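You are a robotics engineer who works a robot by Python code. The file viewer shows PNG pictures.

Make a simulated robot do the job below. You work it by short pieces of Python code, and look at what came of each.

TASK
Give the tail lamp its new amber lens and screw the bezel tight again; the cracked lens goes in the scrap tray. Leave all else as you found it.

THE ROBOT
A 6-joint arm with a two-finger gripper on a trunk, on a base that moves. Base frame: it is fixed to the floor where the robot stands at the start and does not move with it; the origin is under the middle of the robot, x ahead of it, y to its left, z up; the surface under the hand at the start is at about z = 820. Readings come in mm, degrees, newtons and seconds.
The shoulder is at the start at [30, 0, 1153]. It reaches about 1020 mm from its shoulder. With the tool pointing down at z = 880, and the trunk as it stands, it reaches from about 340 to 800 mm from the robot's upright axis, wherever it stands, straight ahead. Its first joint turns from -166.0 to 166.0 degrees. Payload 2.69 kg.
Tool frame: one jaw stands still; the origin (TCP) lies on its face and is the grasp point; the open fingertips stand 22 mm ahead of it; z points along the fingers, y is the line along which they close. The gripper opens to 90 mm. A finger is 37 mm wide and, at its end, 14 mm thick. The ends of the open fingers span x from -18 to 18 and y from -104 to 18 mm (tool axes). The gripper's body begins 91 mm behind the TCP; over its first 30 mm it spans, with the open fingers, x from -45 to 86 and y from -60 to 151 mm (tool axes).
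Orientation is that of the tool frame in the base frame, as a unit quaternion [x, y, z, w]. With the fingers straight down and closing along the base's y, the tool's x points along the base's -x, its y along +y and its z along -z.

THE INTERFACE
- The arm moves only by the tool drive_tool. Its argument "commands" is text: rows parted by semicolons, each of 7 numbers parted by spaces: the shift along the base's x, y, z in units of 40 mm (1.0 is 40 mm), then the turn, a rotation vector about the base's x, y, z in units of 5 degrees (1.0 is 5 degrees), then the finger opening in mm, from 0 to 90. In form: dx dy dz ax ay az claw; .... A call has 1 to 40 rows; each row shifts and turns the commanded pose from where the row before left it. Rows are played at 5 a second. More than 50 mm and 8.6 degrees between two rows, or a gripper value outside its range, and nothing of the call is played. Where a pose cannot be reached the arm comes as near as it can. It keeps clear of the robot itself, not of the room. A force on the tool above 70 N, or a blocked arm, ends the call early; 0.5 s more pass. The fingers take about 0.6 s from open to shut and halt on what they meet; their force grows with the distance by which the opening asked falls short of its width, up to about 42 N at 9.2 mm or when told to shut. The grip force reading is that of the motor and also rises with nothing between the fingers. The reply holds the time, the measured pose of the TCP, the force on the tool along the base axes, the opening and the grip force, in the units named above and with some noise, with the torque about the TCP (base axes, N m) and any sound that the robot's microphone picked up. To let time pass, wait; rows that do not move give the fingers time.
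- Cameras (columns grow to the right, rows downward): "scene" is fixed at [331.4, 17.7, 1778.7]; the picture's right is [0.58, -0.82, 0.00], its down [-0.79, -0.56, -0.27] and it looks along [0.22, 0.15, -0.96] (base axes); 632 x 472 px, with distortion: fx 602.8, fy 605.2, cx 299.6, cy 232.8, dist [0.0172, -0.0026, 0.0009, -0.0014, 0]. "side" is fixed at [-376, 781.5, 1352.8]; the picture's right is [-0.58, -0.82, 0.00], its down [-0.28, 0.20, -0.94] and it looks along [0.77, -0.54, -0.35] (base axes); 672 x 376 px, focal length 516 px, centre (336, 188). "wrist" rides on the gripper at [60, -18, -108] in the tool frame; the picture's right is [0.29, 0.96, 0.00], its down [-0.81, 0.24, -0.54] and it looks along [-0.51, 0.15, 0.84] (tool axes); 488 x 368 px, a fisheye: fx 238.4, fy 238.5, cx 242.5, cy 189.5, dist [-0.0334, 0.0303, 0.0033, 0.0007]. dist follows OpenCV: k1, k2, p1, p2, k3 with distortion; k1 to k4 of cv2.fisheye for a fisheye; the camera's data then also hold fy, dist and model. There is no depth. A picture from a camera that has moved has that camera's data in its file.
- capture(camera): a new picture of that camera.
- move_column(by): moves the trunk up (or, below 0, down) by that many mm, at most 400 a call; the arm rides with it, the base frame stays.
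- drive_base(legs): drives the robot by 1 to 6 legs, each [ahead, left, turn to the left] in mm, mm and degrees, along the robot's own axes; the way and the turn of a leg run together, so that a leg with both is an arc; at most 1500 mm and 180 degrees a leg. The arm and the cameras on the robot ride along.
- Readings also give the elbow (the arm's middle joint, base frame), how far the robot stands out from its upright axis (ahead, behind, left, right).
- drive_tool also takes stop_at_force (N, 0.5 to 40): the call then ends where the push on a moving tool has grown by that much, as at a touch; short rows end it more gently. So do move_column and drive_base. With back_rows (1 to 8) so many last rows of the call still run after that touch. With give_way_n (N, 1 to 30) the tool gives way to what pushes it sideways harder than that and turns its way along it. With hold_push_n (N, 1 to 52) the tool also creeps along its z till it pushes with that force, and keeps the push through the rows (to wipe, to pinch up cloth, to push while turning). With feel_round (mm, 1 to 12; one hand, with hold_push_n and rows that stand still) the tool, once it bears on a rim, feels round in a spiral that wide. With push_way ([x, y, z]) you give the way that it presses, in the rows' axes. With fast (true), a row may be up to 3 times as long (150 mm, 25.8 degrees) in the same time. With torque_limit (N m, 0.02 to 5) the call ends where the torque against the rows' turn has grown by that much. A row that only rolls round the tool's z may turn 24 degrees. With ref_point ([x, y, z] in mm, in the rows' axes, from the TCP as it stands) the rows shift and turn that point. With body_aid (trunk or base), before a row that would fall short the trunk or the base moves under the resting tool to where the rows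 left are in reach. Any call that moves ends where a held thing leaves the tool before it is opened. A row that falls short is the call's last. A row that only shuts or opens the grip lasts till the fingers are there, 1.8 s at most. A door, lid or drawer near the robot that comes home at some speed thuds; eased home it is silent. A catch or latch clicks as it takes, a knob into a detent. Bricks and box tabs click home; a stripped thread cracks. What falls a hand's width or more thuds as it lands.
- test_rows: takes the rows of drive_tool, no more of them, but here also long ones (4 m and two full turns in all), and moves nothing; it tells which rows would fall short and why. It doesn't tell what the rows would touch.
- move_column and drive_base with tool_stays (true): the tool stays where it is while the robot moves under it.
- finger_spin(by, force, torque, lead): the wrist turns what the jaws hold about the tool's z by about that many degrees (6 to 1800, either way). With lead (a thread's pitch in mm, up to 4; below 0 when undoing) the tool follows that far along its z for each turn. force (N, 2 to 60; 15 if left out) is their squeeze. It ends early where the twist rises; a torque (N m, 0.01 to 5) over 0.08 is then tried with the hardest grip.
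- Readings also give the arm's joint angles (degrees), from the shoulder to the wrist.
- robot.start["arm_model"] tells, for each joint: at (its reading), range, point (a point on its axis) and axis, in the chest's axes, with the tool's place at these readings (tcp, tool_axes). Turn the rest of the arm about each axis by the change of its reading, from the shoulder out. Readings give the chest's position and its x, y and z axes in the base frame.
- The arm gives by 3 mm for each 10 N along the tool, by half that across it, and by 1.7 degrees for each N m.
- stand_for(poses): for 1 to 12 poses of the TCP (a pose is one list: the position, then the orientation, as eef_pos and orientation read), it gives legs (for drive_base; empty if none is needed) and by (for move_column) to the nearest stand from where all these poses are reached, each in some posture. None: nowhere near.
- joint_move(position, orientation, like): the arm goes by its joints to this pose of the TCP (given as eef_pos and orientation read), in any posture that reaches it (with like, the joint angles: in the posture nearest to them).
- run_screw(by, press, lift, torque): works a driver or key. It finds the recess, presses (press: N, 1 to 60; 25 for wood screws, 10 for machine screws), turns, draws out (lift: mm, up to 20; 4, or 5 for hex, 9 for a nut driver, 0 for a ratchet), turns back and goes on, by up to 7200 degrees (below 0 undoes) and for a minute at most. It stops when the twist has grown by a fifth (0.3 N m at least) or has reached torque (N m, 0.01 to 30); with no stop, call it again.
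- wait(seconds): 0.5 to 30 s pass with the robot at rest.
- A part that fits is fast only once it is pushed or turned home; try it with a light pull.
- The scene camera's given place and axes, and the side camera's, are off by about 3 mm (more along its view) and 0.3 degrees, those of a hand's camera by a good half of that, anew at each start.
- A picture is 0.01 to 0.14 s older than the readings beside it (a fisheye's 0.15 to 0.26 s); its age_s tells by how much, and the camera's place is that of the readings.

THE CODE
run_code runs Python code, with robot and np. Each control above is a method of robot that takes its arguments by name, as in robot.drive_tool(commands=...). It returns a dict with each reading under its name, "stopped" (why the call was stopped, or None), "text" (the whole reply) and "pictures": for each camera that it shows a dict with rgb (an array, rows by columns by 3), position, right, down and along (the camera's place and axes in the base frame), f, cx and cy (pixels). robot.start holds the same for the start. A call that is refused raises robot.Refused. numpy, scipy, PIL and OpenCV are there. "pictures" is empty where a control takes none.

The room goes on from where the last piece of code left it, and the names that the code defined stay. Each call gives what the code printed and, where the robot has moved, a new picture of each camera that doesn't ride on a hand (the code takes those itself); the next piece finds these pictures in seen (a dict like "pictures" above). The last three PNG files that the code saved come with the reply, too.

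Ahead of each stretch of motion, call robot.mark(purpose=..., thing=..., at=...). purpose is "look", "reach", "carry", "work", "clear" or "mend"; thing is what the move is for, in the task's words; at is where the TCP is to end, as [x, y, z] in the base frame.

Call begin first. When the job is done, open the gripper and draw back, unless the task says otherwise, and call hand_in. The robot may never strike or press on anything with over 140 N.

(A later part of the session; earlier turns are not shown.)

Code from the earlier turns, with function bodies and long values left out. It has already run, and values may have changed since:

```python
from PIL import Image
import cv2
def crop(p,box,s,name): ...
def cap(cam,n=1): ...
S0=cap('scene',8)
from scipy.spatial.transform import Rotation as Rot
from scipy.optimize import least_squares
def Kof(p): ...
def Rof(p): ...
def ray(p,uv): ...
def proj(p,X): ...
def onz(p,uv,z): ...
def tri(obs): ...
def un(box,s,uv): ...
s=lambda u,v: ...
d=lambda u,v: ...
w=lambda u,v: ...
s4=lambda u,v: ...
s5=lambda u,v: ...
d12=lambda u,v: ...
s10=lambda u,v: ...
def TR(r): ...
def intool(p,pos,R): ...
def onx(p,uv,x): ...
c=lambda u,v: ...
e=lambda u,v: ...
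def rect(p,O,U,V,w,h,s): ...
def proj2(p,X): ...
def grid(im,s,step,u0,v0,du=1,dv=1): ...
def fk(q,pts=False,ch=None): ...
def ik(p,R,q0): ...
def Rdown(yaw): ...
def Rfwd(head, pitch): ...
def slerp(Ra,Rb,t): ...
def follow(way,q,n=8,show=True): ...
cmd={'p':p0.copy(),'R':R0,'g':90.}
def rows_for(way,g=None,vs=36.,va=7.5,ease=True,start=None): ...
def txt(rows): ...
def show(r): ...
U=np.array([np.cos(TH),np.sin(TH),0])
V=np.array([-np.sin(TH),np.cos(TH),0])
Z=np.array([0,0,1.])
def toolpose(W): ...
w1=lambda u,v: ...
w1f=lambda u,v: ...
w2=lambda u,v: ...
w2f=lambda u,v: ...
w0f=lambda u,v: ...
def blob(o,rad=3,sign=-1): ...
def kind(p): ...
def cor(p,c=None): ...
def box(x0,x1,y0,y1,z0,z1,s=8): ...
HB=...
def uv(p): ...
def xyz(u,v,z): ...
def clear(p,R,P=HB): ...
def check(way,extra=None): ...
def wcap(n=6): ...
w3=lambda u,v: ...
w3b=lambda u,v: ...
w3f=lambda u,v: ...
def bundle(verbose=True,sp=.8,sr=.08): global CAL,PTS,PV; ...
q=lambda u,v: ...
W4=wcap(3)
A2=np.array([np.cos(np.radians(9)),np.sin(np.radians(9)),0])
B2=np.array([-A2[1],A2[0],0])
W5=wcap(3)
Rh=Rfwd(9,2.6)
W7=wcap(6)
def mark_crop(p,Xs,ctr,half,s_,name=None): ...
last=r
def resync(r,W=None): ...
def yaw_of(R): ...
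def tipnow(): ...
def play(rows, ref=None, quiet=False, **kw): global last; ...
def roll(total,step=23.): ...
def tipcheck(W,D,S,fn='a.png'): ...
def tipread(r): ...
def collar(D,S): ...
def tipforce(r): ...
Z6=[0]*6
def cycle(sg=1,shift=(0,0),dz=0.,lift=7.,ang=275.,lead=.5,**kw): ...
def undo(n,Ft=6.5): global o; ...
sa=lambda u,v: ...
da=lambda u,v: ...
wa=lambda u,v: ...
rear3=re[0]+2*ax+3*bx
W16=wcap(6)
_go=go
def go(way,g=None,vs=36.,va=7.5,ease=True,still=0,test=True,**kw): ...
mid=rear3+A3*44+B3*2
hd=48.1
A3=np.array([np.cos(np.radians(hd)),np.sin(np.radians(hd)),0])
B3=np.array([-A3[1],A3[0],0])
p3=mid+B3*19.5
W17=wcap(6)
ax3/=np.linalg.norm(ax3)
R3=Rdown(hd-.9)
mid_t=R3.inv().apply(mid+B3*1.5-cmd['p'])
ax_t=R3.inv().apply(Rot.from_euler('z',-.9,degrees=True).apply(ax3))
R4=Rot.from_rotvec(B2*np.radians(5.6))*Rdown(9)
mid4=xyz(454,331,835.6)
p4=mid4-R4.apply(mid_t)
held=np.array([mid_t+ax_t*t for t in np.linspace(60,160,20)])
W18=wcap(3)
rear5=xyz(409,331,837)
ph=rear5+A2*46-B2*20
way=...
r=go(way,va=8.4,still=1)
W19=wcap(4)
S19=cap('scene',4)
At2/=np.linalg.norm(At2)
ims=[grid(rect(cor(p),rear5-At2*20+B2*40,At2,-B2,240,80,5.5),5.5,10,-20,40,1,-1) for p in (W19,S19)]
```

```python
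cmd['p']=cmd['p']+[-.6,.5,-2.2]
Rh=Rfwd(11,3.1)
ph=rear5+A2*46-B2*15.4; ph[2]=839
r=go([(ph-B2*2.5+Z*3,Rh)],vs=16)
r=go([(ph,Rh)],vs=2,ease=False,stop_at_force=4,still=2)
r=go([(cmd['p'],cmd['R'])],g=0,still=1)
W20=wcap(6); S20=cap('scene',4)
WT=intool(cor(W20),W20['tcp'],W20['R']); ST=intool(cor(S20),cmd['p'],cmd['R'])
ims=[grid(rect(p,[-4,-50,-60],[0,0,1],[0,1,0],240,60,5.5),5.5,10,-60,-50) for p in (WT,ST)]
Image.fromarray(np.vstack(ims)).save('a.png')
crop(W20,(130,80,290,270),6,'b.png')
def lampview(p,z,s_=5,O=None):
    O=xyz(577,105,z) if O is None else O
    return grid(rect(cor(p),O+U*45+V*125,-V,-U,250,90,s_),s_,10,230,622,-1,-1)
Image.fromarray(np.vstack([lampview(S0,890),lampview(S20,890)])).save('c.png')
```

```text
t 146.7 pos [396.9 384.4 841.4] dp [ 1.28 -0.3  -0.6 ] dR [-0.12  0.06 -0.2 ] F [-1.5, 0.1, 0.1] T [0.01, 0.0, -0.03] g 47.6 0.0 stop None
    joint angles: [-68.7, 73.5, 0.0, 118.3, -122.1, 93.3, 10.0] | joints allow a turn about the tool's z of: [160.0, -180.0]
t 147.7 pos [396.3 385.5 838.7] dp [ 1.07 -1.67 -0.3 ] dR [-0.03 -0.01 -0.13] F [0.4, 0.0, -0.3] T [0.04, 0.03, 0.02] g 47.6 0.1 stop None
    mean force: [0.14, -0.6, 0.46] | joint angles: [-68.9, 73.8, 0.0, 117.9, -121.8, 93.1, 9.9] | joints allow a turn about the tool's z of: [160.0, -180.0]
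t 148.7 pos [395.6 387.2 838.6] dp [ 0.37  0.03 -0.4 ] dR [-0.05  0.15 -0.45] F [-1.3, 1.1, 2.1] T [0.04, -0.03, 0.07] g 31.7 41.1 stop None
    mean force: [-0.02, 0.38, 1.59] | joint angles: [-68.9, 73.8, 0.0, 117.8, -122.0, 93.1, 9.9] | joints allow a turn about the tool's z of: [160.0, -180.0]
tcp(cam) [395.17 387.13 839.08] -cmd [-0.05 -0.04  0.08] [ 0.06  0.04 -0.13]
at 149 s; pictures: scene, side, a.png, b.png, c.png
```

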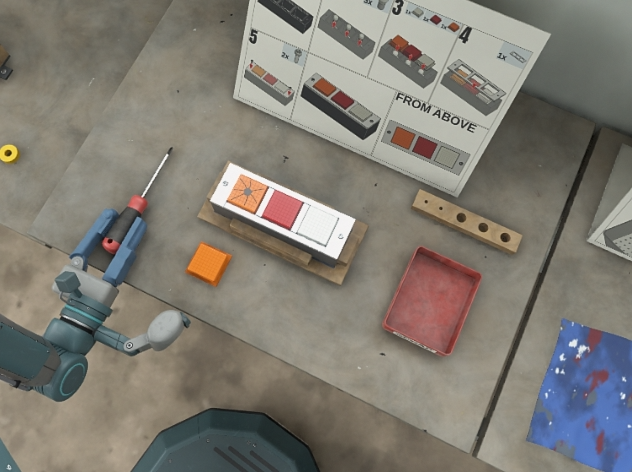

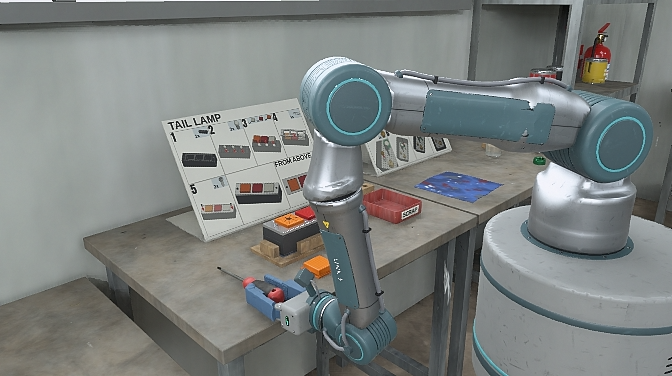

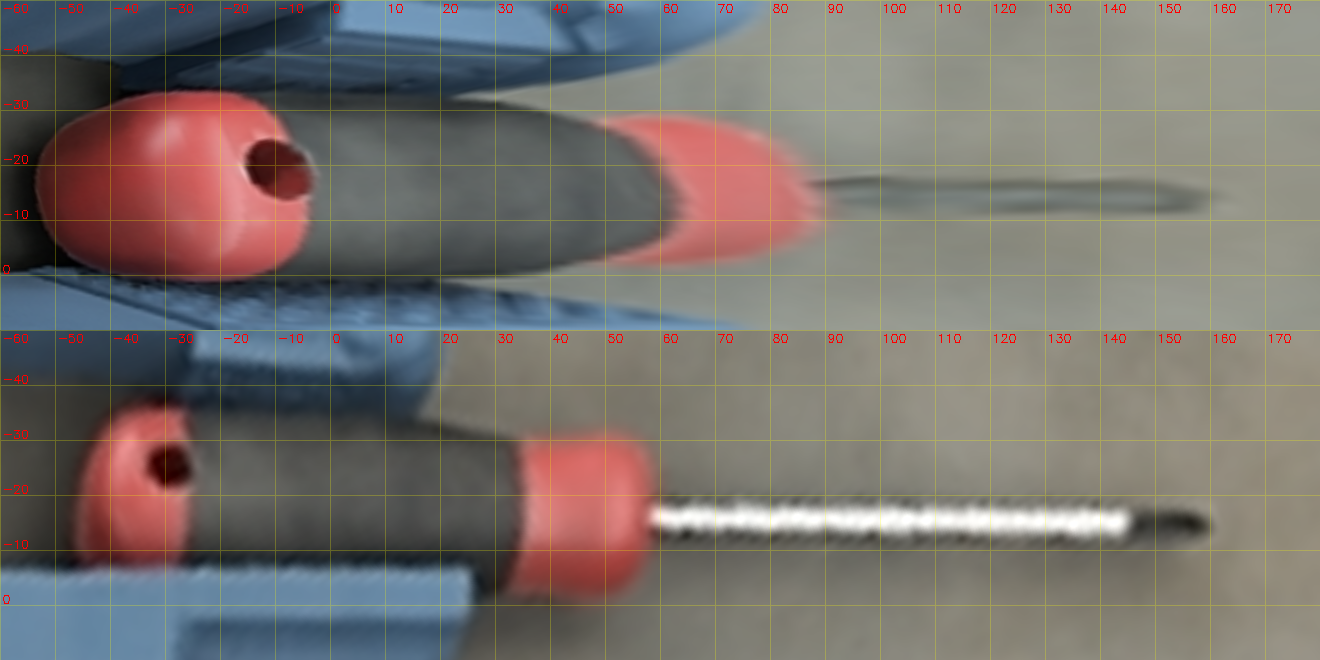

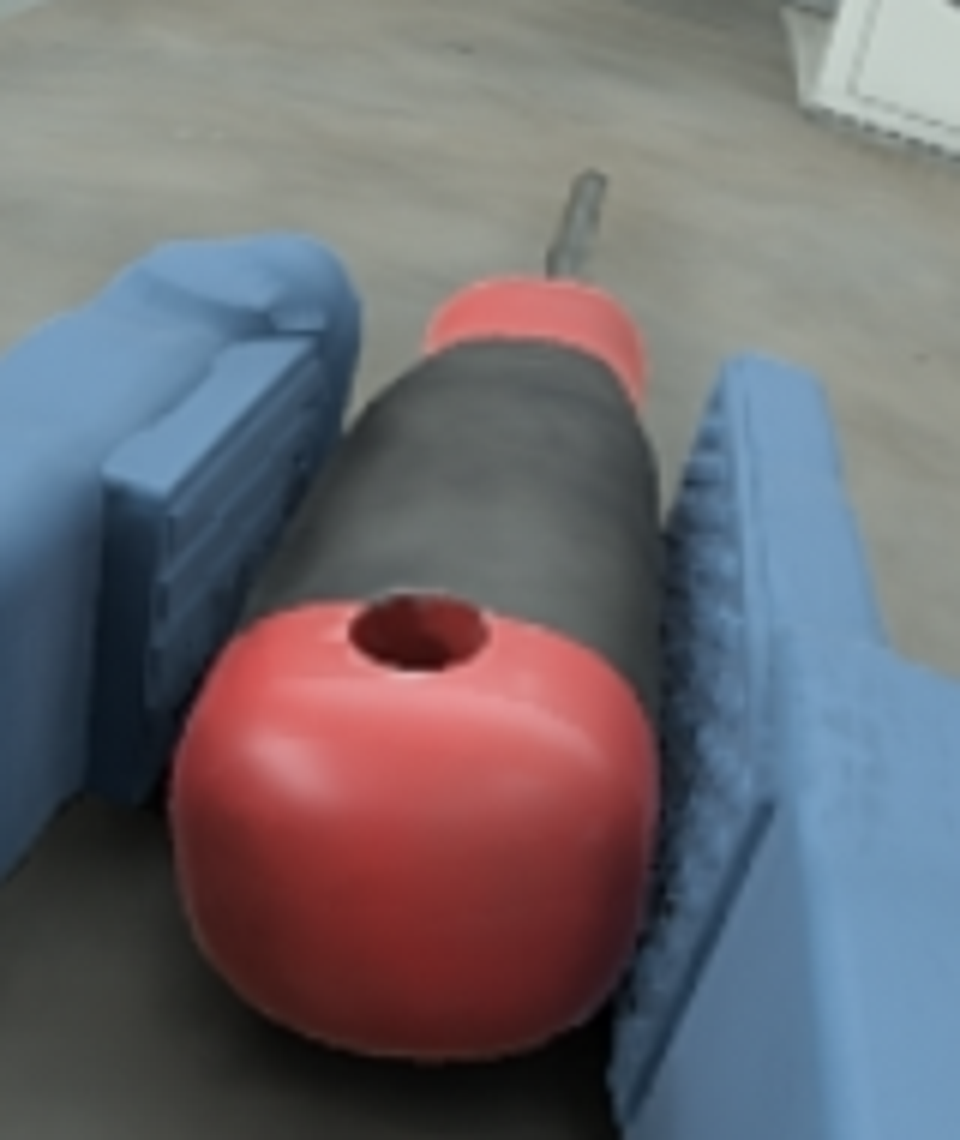

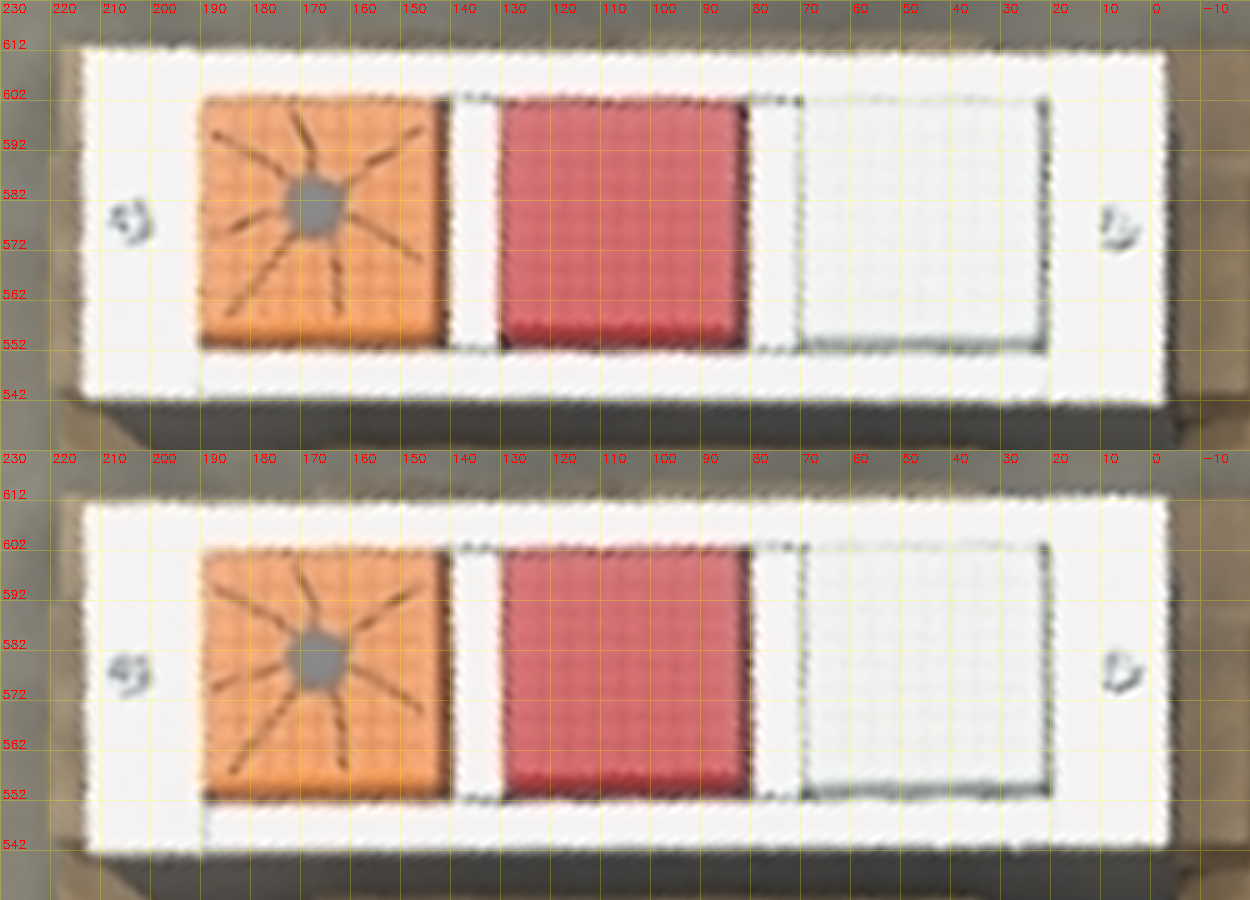

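```python
SL=PTS['scrL']-U*1.0-V*.7; SR=PTS['scrR']+U*1.3-V*.7
def sideview(p,S,s_=14,hw=14):
    q_=cor(p); d_=S-q_['position']; d_[2]=0; d_/=np.linalg.norm(d_); rt=np.array([d_[1],-d_[0],0])
    return grid(rect(q_,np.r_[S[:2],910]-rt*hw,rt,-Z,2*hw,34,s_),s_,4,-hw,910,1,-1)
Image.fromarray(np.vstack([np.hstack([sideview(W,PTS['scrL']) for W in (W4,W5,W7)]),np.hstack([sideview(W,SL) for W in (W17,W19,W20)])])).save('a.png')
```

```text
at 149 s; pictures: a.png
```

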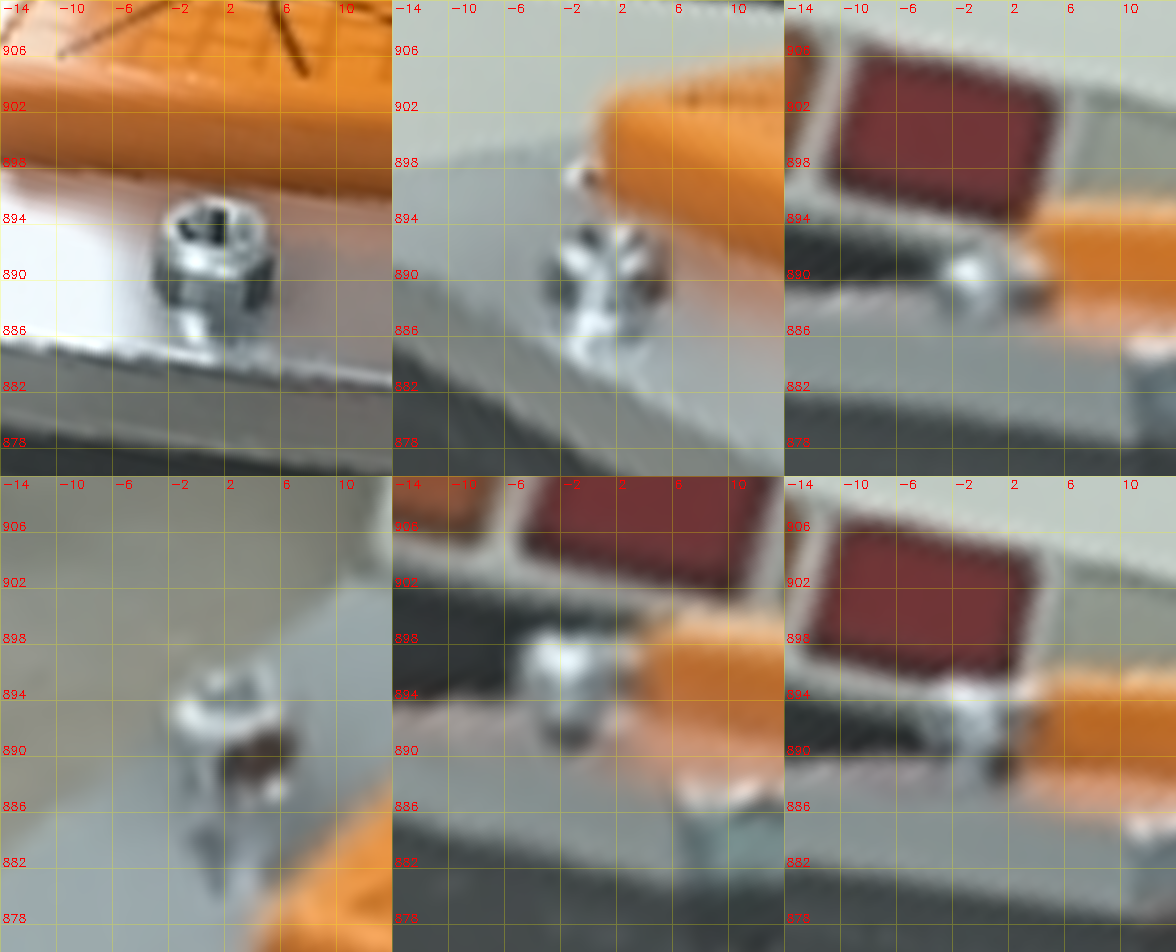

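```python
TIP=onz(WT,un((130,80),6,(596,173)),159.5); print(TIP)
DRVP=np.array([[TIP[0],TIP[1],z_] for z_ in np.linspace(60,160,15)])
EDGE=(cmd['p'].copy(),cmd['R'])
Rs=Rdown(-100)
ps=np.r_[SL[:2],902]-Rs.apply(TIP)
way=[(ph+Z*60,Rfwd(11,6)),([430,360,1040],Rfwd(0,45)),([500,320,1095],Rfwd(-55,78)),([535,315,1092],Rdown(10)),(ps+Z*16,Rs),(ps,Rs)]
check(way,DRVP)
robot.mark(purpose='carry',thing='screwdriver to the left bezel screw',at=ps.tolist())
r=go(way,va=8.5,still=3)
W21=wcap(8); S21=cap('scene',6); D21=cap('side',8)
def tipcheck(W,D,S,Sc=None,fn='a.png'):
    tw=W['tcp']+W['R'].apply(TIP); tc=tipnow(); print('tip by cam',tw,'cmd',tc)
    L=[mark_crop(W,[S,tw,np.r_[tw[:2],S[2]]],S,15,16),mark_crop(D,[S,tc],S+Z*10,15,16)]
    if Sc is not None: L.append(mark_crop(Sc,[S,tc],S+Z*10,15,16))
    Image.fromarray(np.hstack(L)).save(fn)
tipcheck(W21,D21,np.r_[SL[:2],894],S21)
```

```text
[ -4.35 -13.72 159.5 ]
body {'table': 20, 'lamp': 170, 'fix': 152, 'newlens': 67, 'tray': 271, 'block': 355}
fingers {'table': -1, 'lamp': 102, 'fix': 82, 'newlens': 105, 'tray': 322, 'block': 325}
held {'table': 5, 'lamp': 2, 'fix': 46, 'newlens': 102, 'tray': 310, 'block': 300}
[395. 387. 899.] [ -69.   63.    0.  125. -123.   88.    7.] min|q6| 88.0 q7 7.0 9.0
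[ 430.  360. 1040.] [-57.  24.   0. 125. -86.  36. -47.] min|q6| 36.0 q7 -47.0 5.0
[ 500.  320. 1095.] [-39.  29.   0.  92. -14.  60. -79.] min|q6| 36.0 q7 -79.0 -55.0
[ 535.  315. 1092.] [-32.  32.   0.  87.   0.  61.  22.] min|q6| 61.0 q7 -66.0 22.0
[ 549.  299. 1078.] [-30.  34.   0.  87.   0.  60. 130.] min|q6| 60.0 q7 35.0 130.0
[ 549.  299. 1062.] [-30.  34.   0.  88.   0.  58. 130.] min|q6| 58.0 q7 130.0 130.0
t 158.3 pos [ 549.   298.2 1060. ] dp [ 0.06 -0.88 -1.5 ] dR [ 0.   0.  -0.3] F [0.2, -0.3, -0.1] T [0.03, -0.02, 0.0] g 31.7 41.9 stop None
    mean force: [0.3, -0.17, -0.99] | joint angles: [-29.9, 33.5, 0.0, 89.0, -0.1, 57.3, 130.2] | joints allow a turn about the tool's z of: [40.0, -300.0]
tcp(cam) [ 548.65  297.86 1061.71] -cmd [-0.29 -1.22  0.21] [-0.1  -0.01 -0.25]
tip by cam [534.4  295.73 902.22] cmd [534.67 297.18 902.  ]
box (np.int64(215), np.int64(91), np.int64(245), np.int64(121)) 16
box (np.int64(260), np.int64(205), np.int64(290), np.int64(235)) 16
box (np.int64(210), np.int64(165), np.int64(240), np.int64(195)) 16
at 158 s; pictures: scene, side, a.png
```

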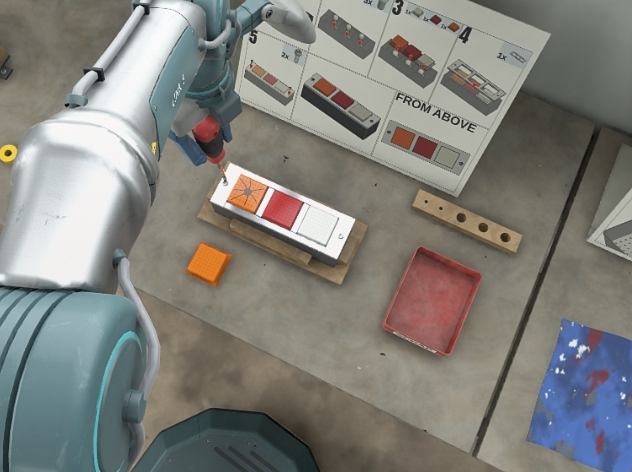

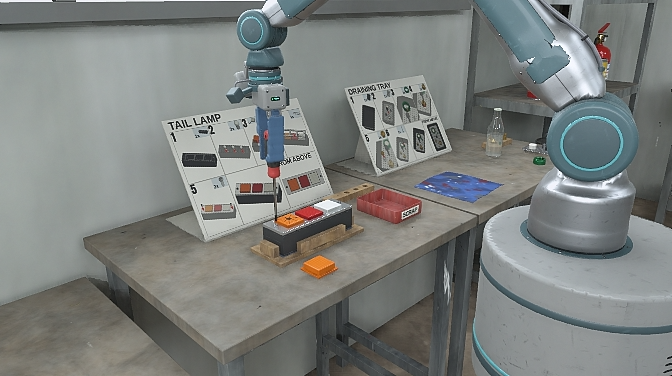

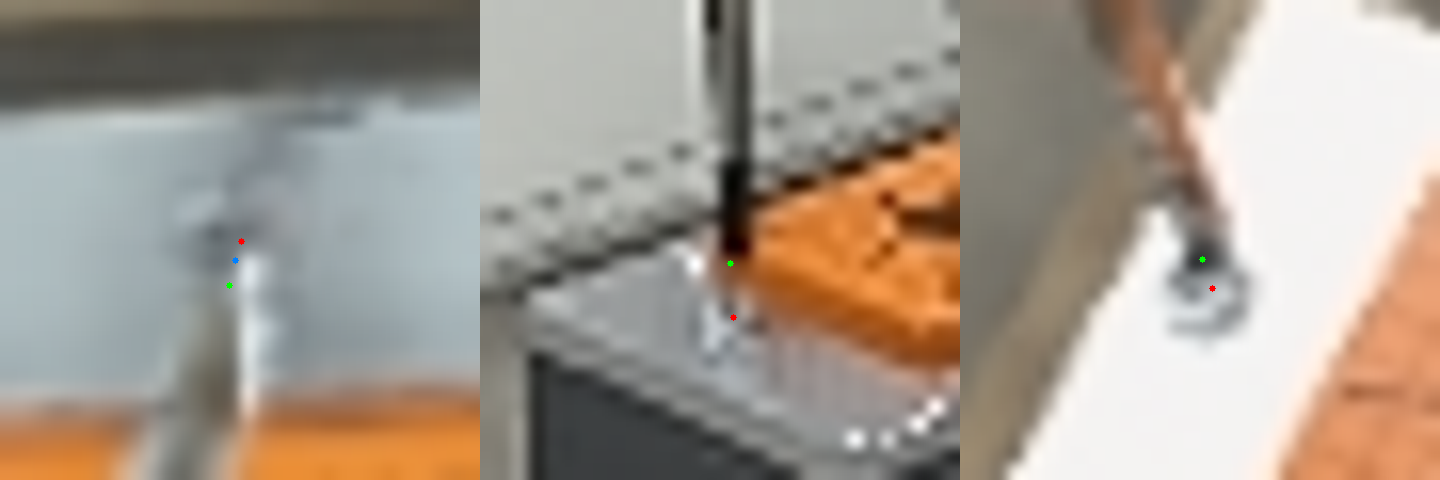

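```python
def gripmask(W):
    a=W['rgb'].astype(float)[120:275,140:250]; m=(a[...,0]>1.5*a[...,1])&(a[...,0]>1.35*a[...,2])&(a[...,2]>.75*a[...,1]); m[:50]=0
    ys,xs=np.nonzero(m); return np.array([np.percentile(xs,1),np.percentile(xs,99),np.percentile(ys,1),np.percentile(ys,99.5)])
def sounds(r):
    known=('t','eef_pos','orientation','contact_force','ft_torque','gripper_width','finger_force','elbow','trunk travel left (down, up)','robot x, y, heading','stands out','chest position','chest axes','joint angles','mean force',"joints allow a turn about the tool's z of")
    return [l for l in r['text'].split('\n') if l.split(':')[0] not in known]
def fine_z(D,Dref,ctr,half=(14,22)):
    # vertical shift (mm) of the hand between two side pictures taken at the same yaw
    u0,v0=np.round(proj(cor(D),ctr)[0]).astype(int); f=lambda P:np.mean(P['ims'],0)[v0-half[1]:v0+half[1],u0-half[0]:u0+half[0]]
    g=lambda a:cv2.GaussianBlur((a[...,0]-a[...,2]).astype(np.float32),(0,0),.8)
    M=np.eye(2,3,dtype=np.float32); _,M=cv2.findTransformECC(g(f(Dref)),g(f(D)),M,cv2.MOTION_TRANSLATION,(3,100,1e-6),None,1)
    k=(proj(cor(D),ctr+Z)[0]-proj(cor(D),ctr)[0])[1]; return M[1,2]/k
STK=[]
def stroke(sg,ang=272.,push=5,down=5.,shift=(0,0),**kw):
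    n=int(np.ceil(ang/8.5))
    if down: r=play([[shift[0],shift[1],-down*.6,0,0,0],[0,0,-down*.4,0,0,0]],quiet=True)
    r=play([Z6]+[[0,0,0,0,0,sg*ang/n]]*n+[Z6]*2,quiet=True,hold_push_n=push,**kw)
    t=tipread(r); W=cap('wrist',3); W['tcp'],W['R']=toolpose(W); D=cap('side',4); STK.append((t,W,D,r))
    cmd['p'][2]=t[2]+TIP[2]
    try: dz=fine_z(D,STK[0][2],t+Z*160)
    except Exception: dz=np.nan
    print('t',r['t'],'tip',t,'F',tipforce(r),'Tz',r['ft_torque'][2],'rise',round(float(dz),2),'grip',gripmask(W),r['gripper_width'],sounds(r))
    return r,dz
def back(sg,ang=272.,lift=7.,shift=(0,0)):
    return play([[0,0,lift*.6,0,0,0],[shift[0],shift[1],lift*.4,0,0,0],Z6]+roll(-sg*ang,20),fast=True,quiet=True)
robot.mark(purpose='work',thing='left bezel screw',at=(ps-Z*8).tolist())
print(gripmask(W21))
r,dz=stroke(1,down=6,shift=(-.8,.9))
tipcheck(STK[-1][1],STK[-1][2],np.r_[SL[:2],894],cap('scene',4))
```

```text
[ 21.  96.  61. 154.]
STOP stopped in row 18: the held thing left the tool; the commanded pose is now the measured one
t 163.1 tip [534.99 297.96 890.3 ] F [-0.03 -0.08  1.7 ] Tz -0.01 rise -0.0 grip [ 43.02  44.   115.02 116.  ] 0.0 ['stopped in row 18: the held thing left the tool; the commanded pose is now the measured one']
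tip by cam [534.55 297.42 890.72] cmd [534.99 297.96 890.3 ]
box (np.int64(213), np.int64(94), np.int64(243), np.int64(124)) 16
box (np.int64(260), np.int64(205), np.int64(290), np.int64(235)) 16
box (np.int64(210), np.int64(165), np.int64(240), np.int64(195)) 16
at 163 s; pictures: scene, side, a.png
```

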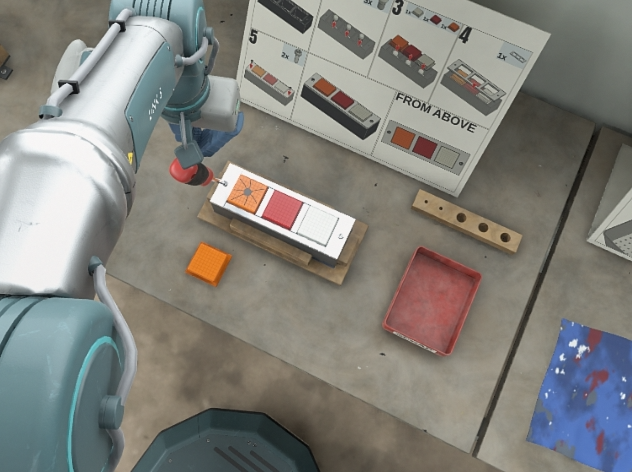

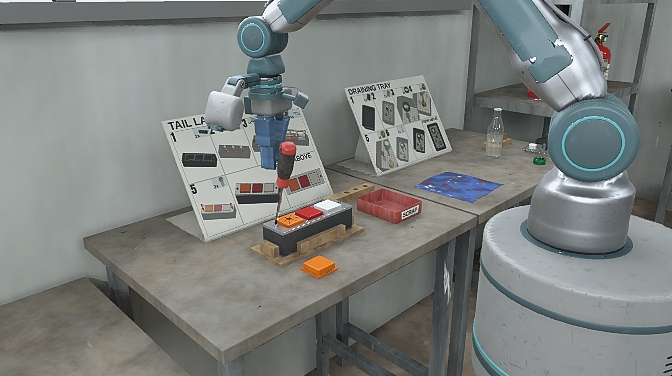

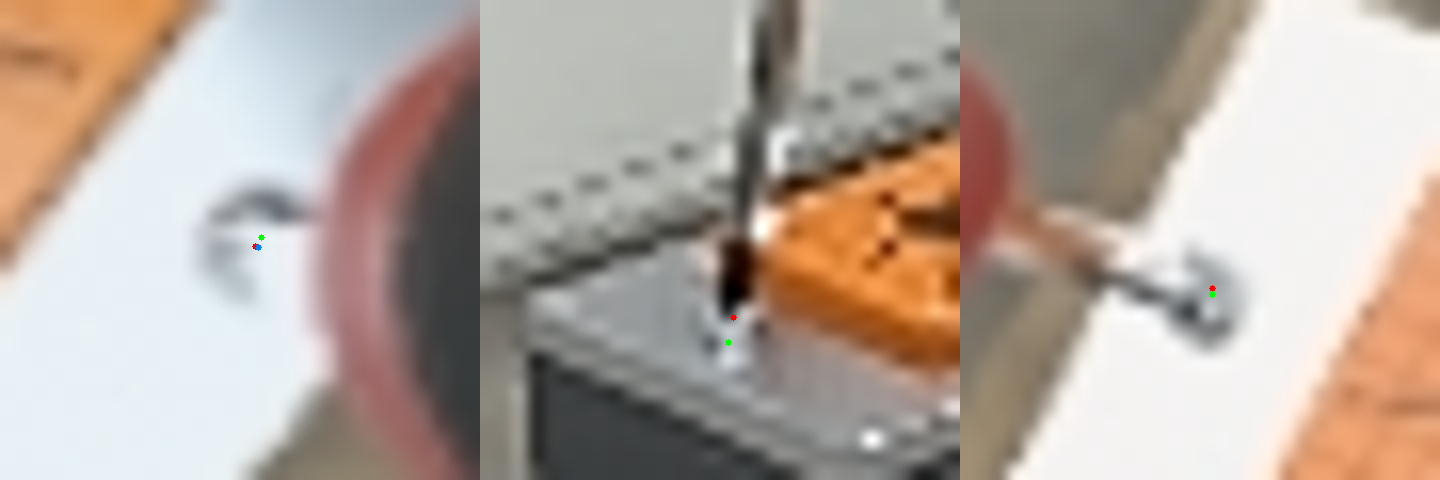

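```python
print(last['text'])
W22=wcap(4); S22=cap('scene',4); D22=cap('side',4)
print(np.abs(D22['rgb'].astype(int)-seen['side']['rgb'])[130:230,260:310].max())
crop(W22,(0,0,488,368),2.5,'a.png')
crop(D22,(230,80,350,250),7,'b.png')
crop(S22,(150,90,270,210),9,'c.png')
```

```text
t: 163.1
eef_pos: [526.3, 309.4, 1049.4]
orientation: [-0.228, 0.974, -0.001, -0.003]
contact_force: [-0.3, 0.0, 0.6]
ft_torque: [-0.02, 0.0, -0.01]
gripper_width: 0.0
finger_force: 28.5
joint angles: [-32.0, 32.6, 0.0, 92.7, -0.1, 54.9, 5.6]
elbow: [242.5, 134.0, 1473.7]
joints allow a turn about the tool's z of: [160.0, -170.0]
trunk travel left (down, up): [-222.0, 318.0]
robot x, y, heading: [2.4, 1.8, -0.2]
stands out: [587.0, 270.0, 471.0, 270.0]
chest position: [2.6, 1.7, 1152.8]
chest axes: [[1.0, 0.0, -0.0031], [0.0, 1.0, -0.0017], [0.0031, 0.0017, 1.0]]
stopped in row 18: the held thing left the tool; the commanded pose is now the measured one
tcp(cam) [ 525.24  308.53 1050.21] -cmd [-0.53 -0.43  0.41] [-0.04 -0.03 -0.02]
3
at 163 s; pictures: a.png, b.png, c.png
```

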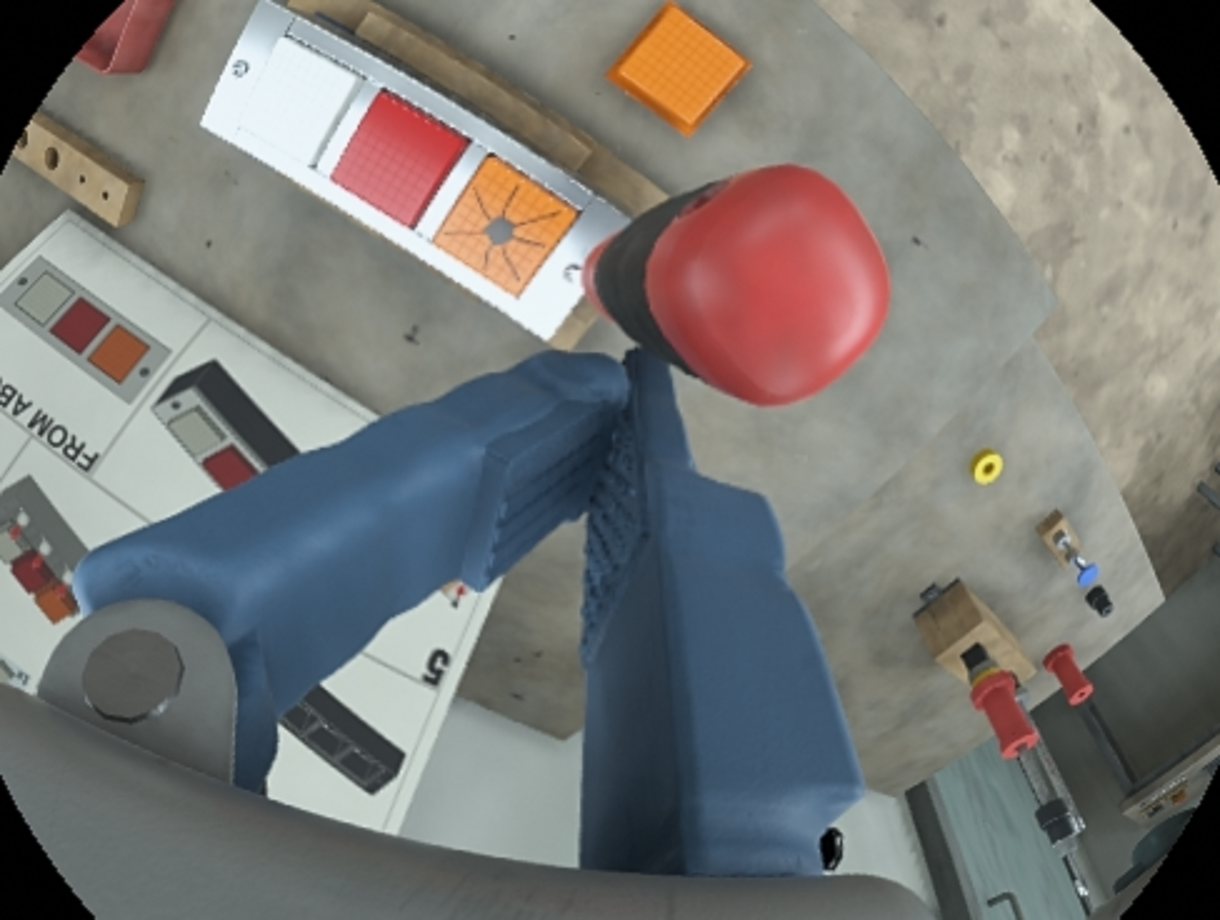

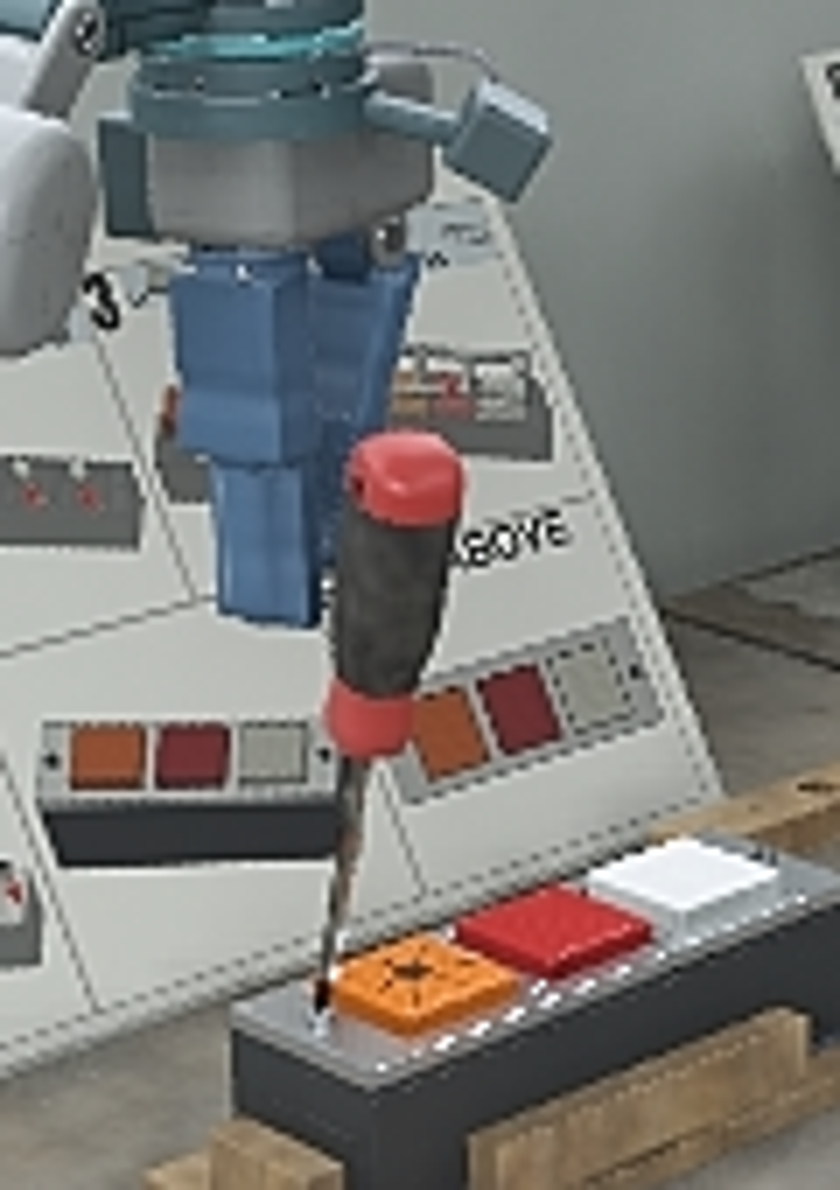

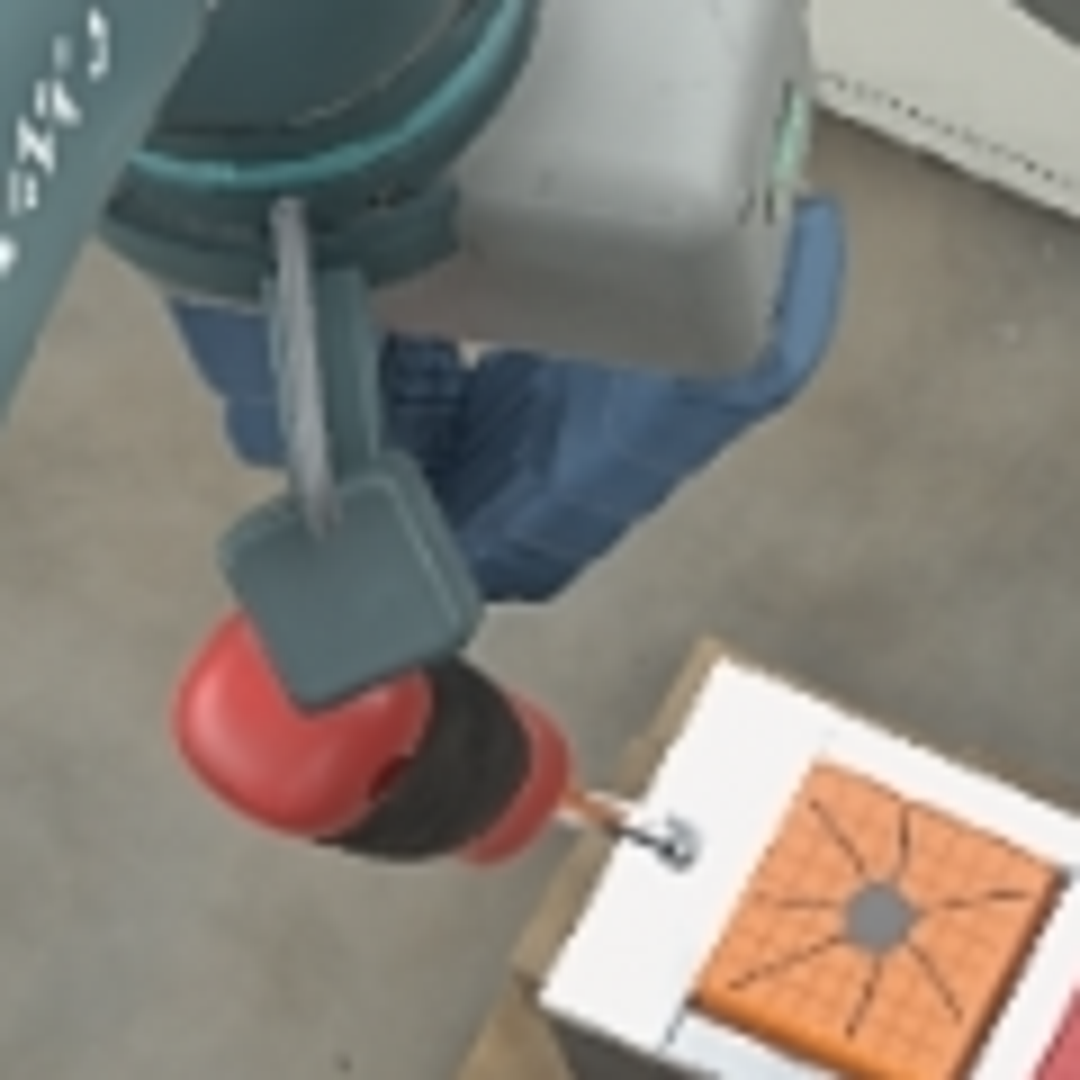

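```python
print(W22['age_s'],S22['age_s'],D22['age_s'])
wa=lambda u,v:(cor(W22),un((0,0),2.5,(u,v))); da=lambda u,v:(cor(D22),un((230,80),7,(u,v))); sa=lambda u,v:(cor(S22),un((150,90),9,(u,v)))
print(tri([da(408,450),sa(280,712)])); print(tri([da(408,450),sa(280,712),wa(778,283)])); print(tri([da(321,1012),sa(676,843)]))
# silhouette model of the driver
PROF=np.array([[0,4],[1.2,10],[3.5,13.8],[7,15.6],[12,16.1],[17,16.1],[50,16.1],[60,15.4],[70,13.5],[79,11.5],[85,12],[93,12.8],[99,11.5],[102,8],[102.1,3],[190,3],[203,1]])
def drv_pts(rear_,R_,n=48,ss=None):
    a=np.linspace(0,2*np.pi,n,endpoint=False); e=3.
    rr=(np.abs(np.cos(a))**e+np.abs(np.sin(a))**e)**(-1/e); L=[]
    for s_,r_ in PROF:
        k=rr if s_<=102 else 1
        L.append(R_.apply(np.c_[r_*k*np.cos(a),r_*k*np.sin(a),np.full(n,s_)])+rear_)
    return np.array(L)
def silh(p,Pt,bx,s_,rng=None):
    m=np.zeros((int((bx[3]-bx[1])*s_),int((bx[2]-bx[0])*s_)),np.uint8)
    Q=(proj2(cor(p),Pt.reshape(-1,3)).reshape(len(Pt),-1,2)-bx[:2]+.5)*s_
    for i in (rng or range(len(Pt)-1)): cv2.fillConvexPoly(m,cv2.convexHull(np.round(np.vstack([Q[i],Q[i+1]])).astype(np.int32)),255)
    return m
def overlay(p,Pt,bx,s_):
    im=np.array(Image.fromarray(p['rgb']).crop(bx).resize((int((bx[2]-bx[0])*s_),int((bx[3]-bx[1])*s_)),Image.BICUBIC))
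    for rng in (None,range(5)):
        cs,_=cv2.findContours(silh(p,Pt,np.array(bx),s_,rng),cv2.RETR_EXTERNAL,cv2.CHAIN_APPROX_NONE); cv2.drawContours(im,cs,-1,(0,255,0),1)
    return im
def Raxis(a,yaw):
    a=a/np.linalg.norm(a); v_=np.cross([0,0,-1],a); return Rot.from_rotvec(v_/np.linalg.norm(v_)*np.arccos(-a[2]))*Rdown(yaw)
tipw=np.array([534.7,297.3,892.5]); rr_=tri([da(408,450),sa(280,712),wa(778,283)])[0]
# fit lean and roll to the red cap's outline in the wrist picture
a=W22['rgb'].astype(float); red=((a[...,0]>1.45*a[...,1])&(a[...,2]>.8*a[...,1])&(a[...,0]>70)).astype(np.uint8); red[:,:255]=0; red[175:]=0; red[:55]=0
nl,lab=cv2.connectedComponents(red); red=(lab==lab[113,310]).astype(np.uint8)
cs=max(cv2.findContours(red,cv2.RETR_EXTERNAL,cv2.CHAIN_APPROX_NONE)[0],key=len)[::3,0].astype(float)
def model(x):
    a_=np.array([x[0]/200,x[1]/200,-1]); a_/=np.linalg.norm(a_); R_=Raxis(a_,x[2]); return tipw-a_*(203+x[3]),R_
def f(x):
    Pt=drv_pts(*model(x),n=96)[:6]; h=cv2.convexHull(proj2(cor(W22),Pt.reshape(-1,3)).astype(np.float32))
    return np.r_[[cv2.pointPolygonTest(h,(float(c_[0]),float(c_[1])),True)-.5 for c_ in cs],x[3]]
d_=(tipw-rr_)/(rr_-tipw)[2]*200
for y_ in (0,30,60):
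    so=least_squares(f,[d_[0],d_[1],y_+.5,.1],diff_step=1e-2); print(so.x,so.cost)
    if y_==0 or so.cost<best.cost: best=so
rear6,R6=model(best.x); print(rear6,R6.apply([0,0,1]))
Pt=drv_pts(rear6,R6)
Image.fromarray(np.hstack([overlay(W22,Pt,(215,40,365,190),4),overlay(D22,Pt,(260,130,310,230),6),overlay(S22,Pt,(160,130,235,230),6)])).save('a.png')
```

```text
0.218 0.019 0.048
(array([ 473.69,  292.28, 1086.61]), [[0.6, 0.2], [-0.3, -1.0]])
(array([ 475.45,  292.97, 1086.36]), [[-0.2, 0.2], [0.2, -2.3], [1.5, -9.2]])
(array([533.27, 297.4 , 895.02]), [[0.2, 0.1], [-0.1, -0.3]])
[62.07 -1.94 -9.03 -0.48] 51.37350392292471
[62.07 -1.94 -9.01 -0.48] 51.37341262930781
[62.07 -1.94 81.02 -0.48] 51.37448618464279
[ 474.68  299.18 1085.91] [ 0.3  -0.01 -0.96]
at 163 s; pictures: a.png
```

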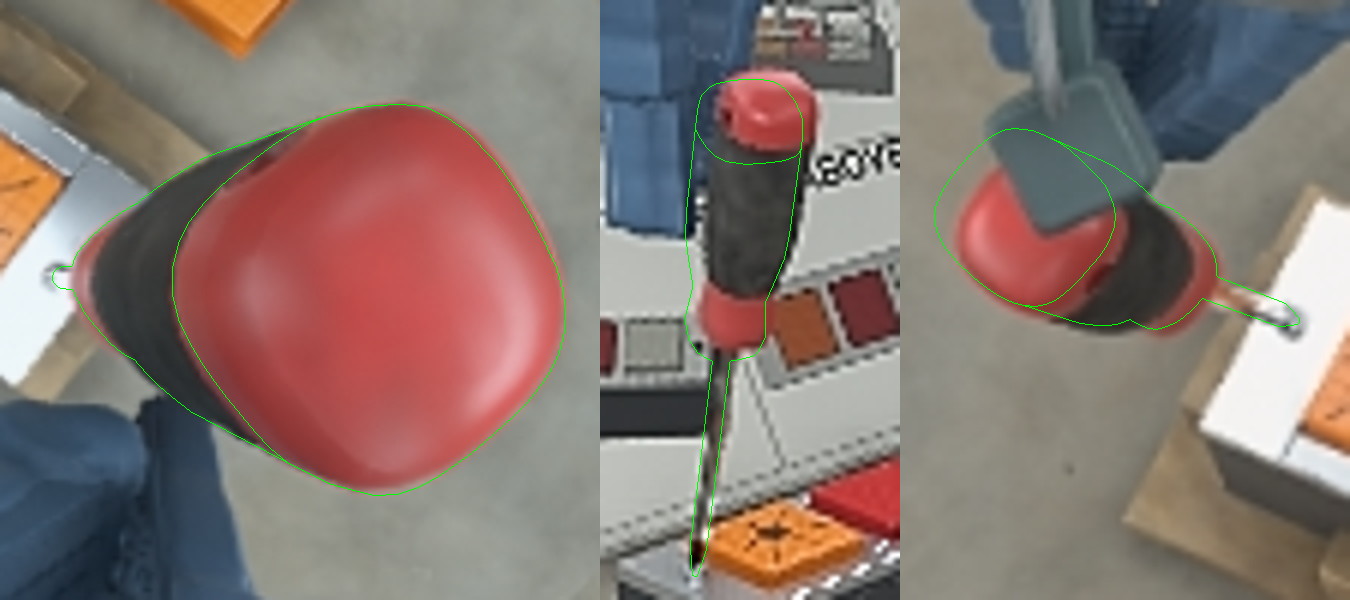

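```python
resync(last)
robot.mark(purpose='mend',thing='screwdriver standing in the screw',at=[490,305,1045])
r=go([(cmd['p'],cmd['R'])],g=56,still=5)
W23=wcap(4); S23=cap('scene',4); D23=cap('side',4)
Image.fromarray(np.hstack([overlay(W23,Pt,(215,20,365,170),4),overlay(D23,Pt,(260,130,310,230),6),overlay(S23,Pt,(160,130,235,230),6)])).save('a.png')
```

```text
t 165.1 pos [ 523.7  308.6 1048.8] dp [-2.07 -0.37 -1.  ] dR [ 0.25 -0.39  0.15] F [0.1, -0.7, 0.8] T [0.0, 0.01, 0.0] g 56.0 0.0 stop None
    mean force: [-0.11, -0.03, -0.14] | joint angles: [-31.9, 32.3, 0.0, 93.2, -0.1, 54.3, 5.6] | joints allow a turn about the tool's z of: [160.0, -170.0]
tcp(cam) [ 524.95  307.86 1049.79] -cmd [-0.82 -1.11 -0.01] [ 0.17 -0.32  0.02]
at 165 s; pictures: scene, side, a.png
```

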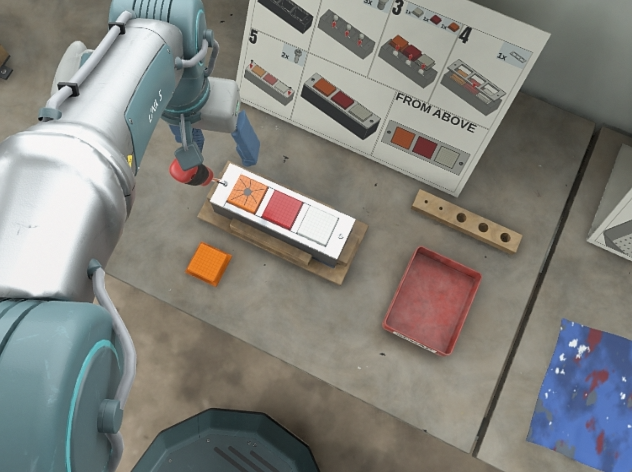

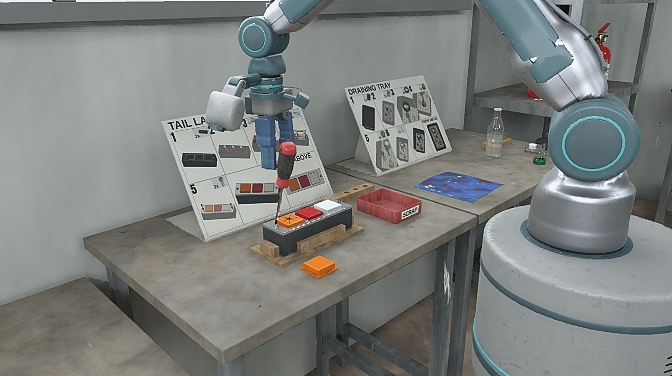

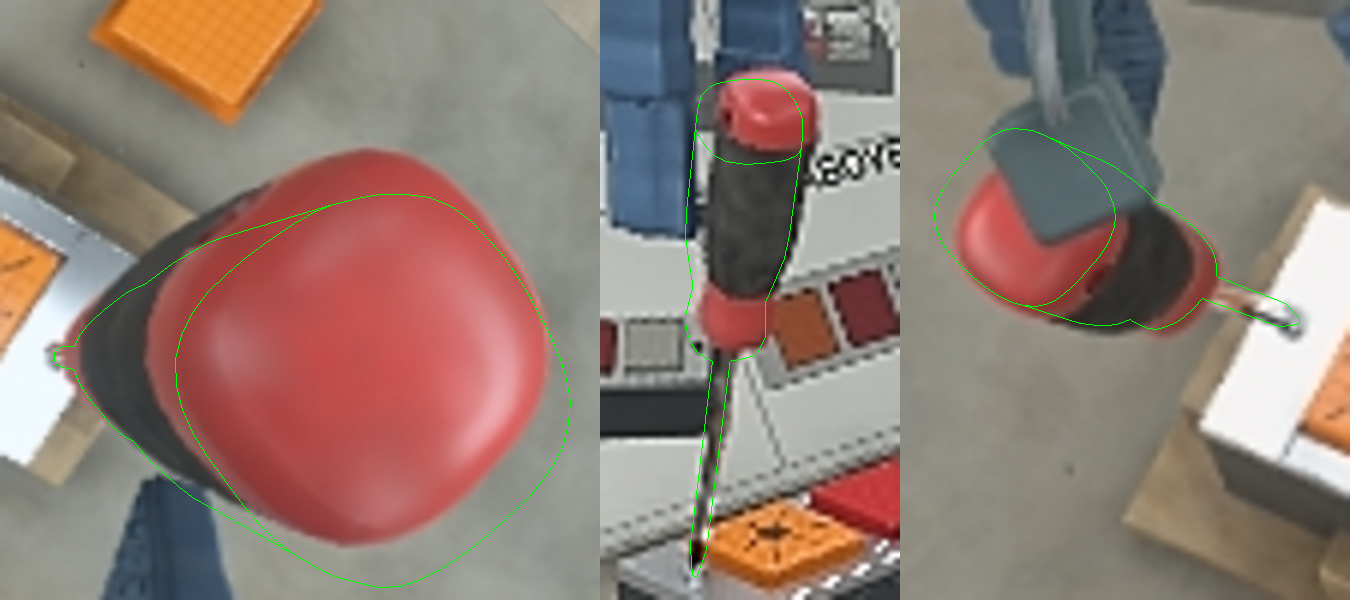

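```python
resync(last,W23)
tipw=np.array([534.2,297.0,893.])
def fitcap(W,x0,seed,ymax=368,xmin=0):
    a=W['rgb'].astype(float); red=((a[...,0]>1.4*a[...,1])&(a[...,2]>.8*a[...,1])&(a[...,0]>60)).astype(np.uint8); red[:,:xmin]=0; red[ymax:]=0
    nl,lab=cv2.connectedComponents(red); red=(lab==lab[seed[1],seed[0]]).astype(np.uint8)
    cs=max(cv2.findContours(red,cv2.RETR_EXTERNAL,cv2.CHAIN_APPROX_NONE)[0],key=len)[::2,0].astype(float)
    def f(x):
        Pt=drv_pts(*model(x),n=96)[:6]; h=cv2.convexHull(proj2(cor(W),Pt.reshape(-1,3)).astype(np.float32))
        return np.r_[[cv2.pointPolygonTest(h,(float(c_[0]),float(c_[1])),True)-.5 for c_ in cs],x[3]]
    so=least_squares(lambda y:f(y-100),np.array(x0)+100,diff_step=1e-3,loss='soft_l1'); return so.x-100,so.cost
x6,c6=fitcap(W23,[61,4,81,0],(305,106),175,251); print(x6,c6)
rear6,R6=model(x6); Pt=drv_pts(rear6,R6); print(rear6)
Image.fromarray(np.hstack([overlay(W23,Pt,(215,20,365,170),4),overlay(D23,Pt,(260,130,310,230),6),overlay(S23,Pt,(160,130,235,230),6)])).save('a.png')
p6=rear6+R6.apply([0,16,44])
pre6=p6+R6.apply([0,7,-78])
way=[(cmd['p']+[5,2,62],cmd['R']),(pre6+[25,3,6],slerp(cmd['R'],R6,.6)),(pre6,R6),(p6+R6.apply([0,5,0]),R6)]
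from scipy.spatial import cKDTree
dense=np.vstack([Pt[i]*(1-t)+Pt[i+1]*t for i in range(len(Pt)-1) for t in np.linspace(0,1,8)]); tree=cKDTree(dense)
HF2=np.vstack([box(-18,18,0,10,-34,22,3),box(-18,18,0,23,-91,-34,4),box(-18,18,-72,-50,-33,18,3),box(-18,18,-66,-44,-91,-33,4),HB])
w_=[(cmd['p'],cmd['R'])]+way
for (pa,Ra),(pb,Rb) in zip(w_[:-1],w_[1:]): print([round(tree.query(slerp(Ra,Rb,t).apply(HF2)+pa*(1-t)+pb*t)[0].min(),1) for t in np.linspace(0,1,9)])
check(way)
```

```text
[62.59  2.6  84.29 -0.95] 42.50108510237433
[ 473.86  294.49 1085.81]
[np.float64(0.6), np.float64(1.9), np.float64(3.9), np.float64(6.6), np.float64(9.3), np.float64(12.3), np.float64(14.8), np.float64(17.6), np.float64(20.8)]
[np.float64(20.8), np.float64(13.6), np.float64(7.6), np.float64(3.7), np.float64(3.5), np.float64(4.7), np.float64(6.2), np.float64(7.9), np.float64(10.4)]
[np.float64(10.4), np.float64(10.6), np.float64(11.0), np.float64(11.6), np.float64(12.3), np.float64(13.2), np.float64(14.6), np.float64(16.3), np.float64(18.0)]
[np.float64(18.0), np.float64(10.6), np.float64(6.8), np.float64(6.2), np.float64(5.9), np.float64(5.7), np.float64(5.4), np.float64(5.2), np.float64(4.9)]
body {'table': 260, 'lamp': 231, 'fix': 267, 'newlens': 258, 'tray': 356, 'block': 385}
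fingers {'table': 192, 'lamp': 118, 'fix': 158, 'newlens': 173, 'tray': 295, 'block': 296}
[ 529.  310. 1111.] [-32.  30.   0.  87.  -0.  63.   5.] min|q6| 56.0 q7 5.0 5.0
[ 467.  299. 1117.] [-38.  18.   0. 105. -10.  49. -17.] min|q6| 49.0 q7 -17.0 2.0
[ 442.  296. 1111.] [-41.  13.   0. 115. -17.  39. -32.] min|q6| 39.0 q7 -32.0 -19.0
[ 467.  297. 1038.] [-39.  22.   0. 116. -21.  30. -29.] min|q6| 30.0 q7 -31.0 -29.0
at 165 s; pictures: a.png
```

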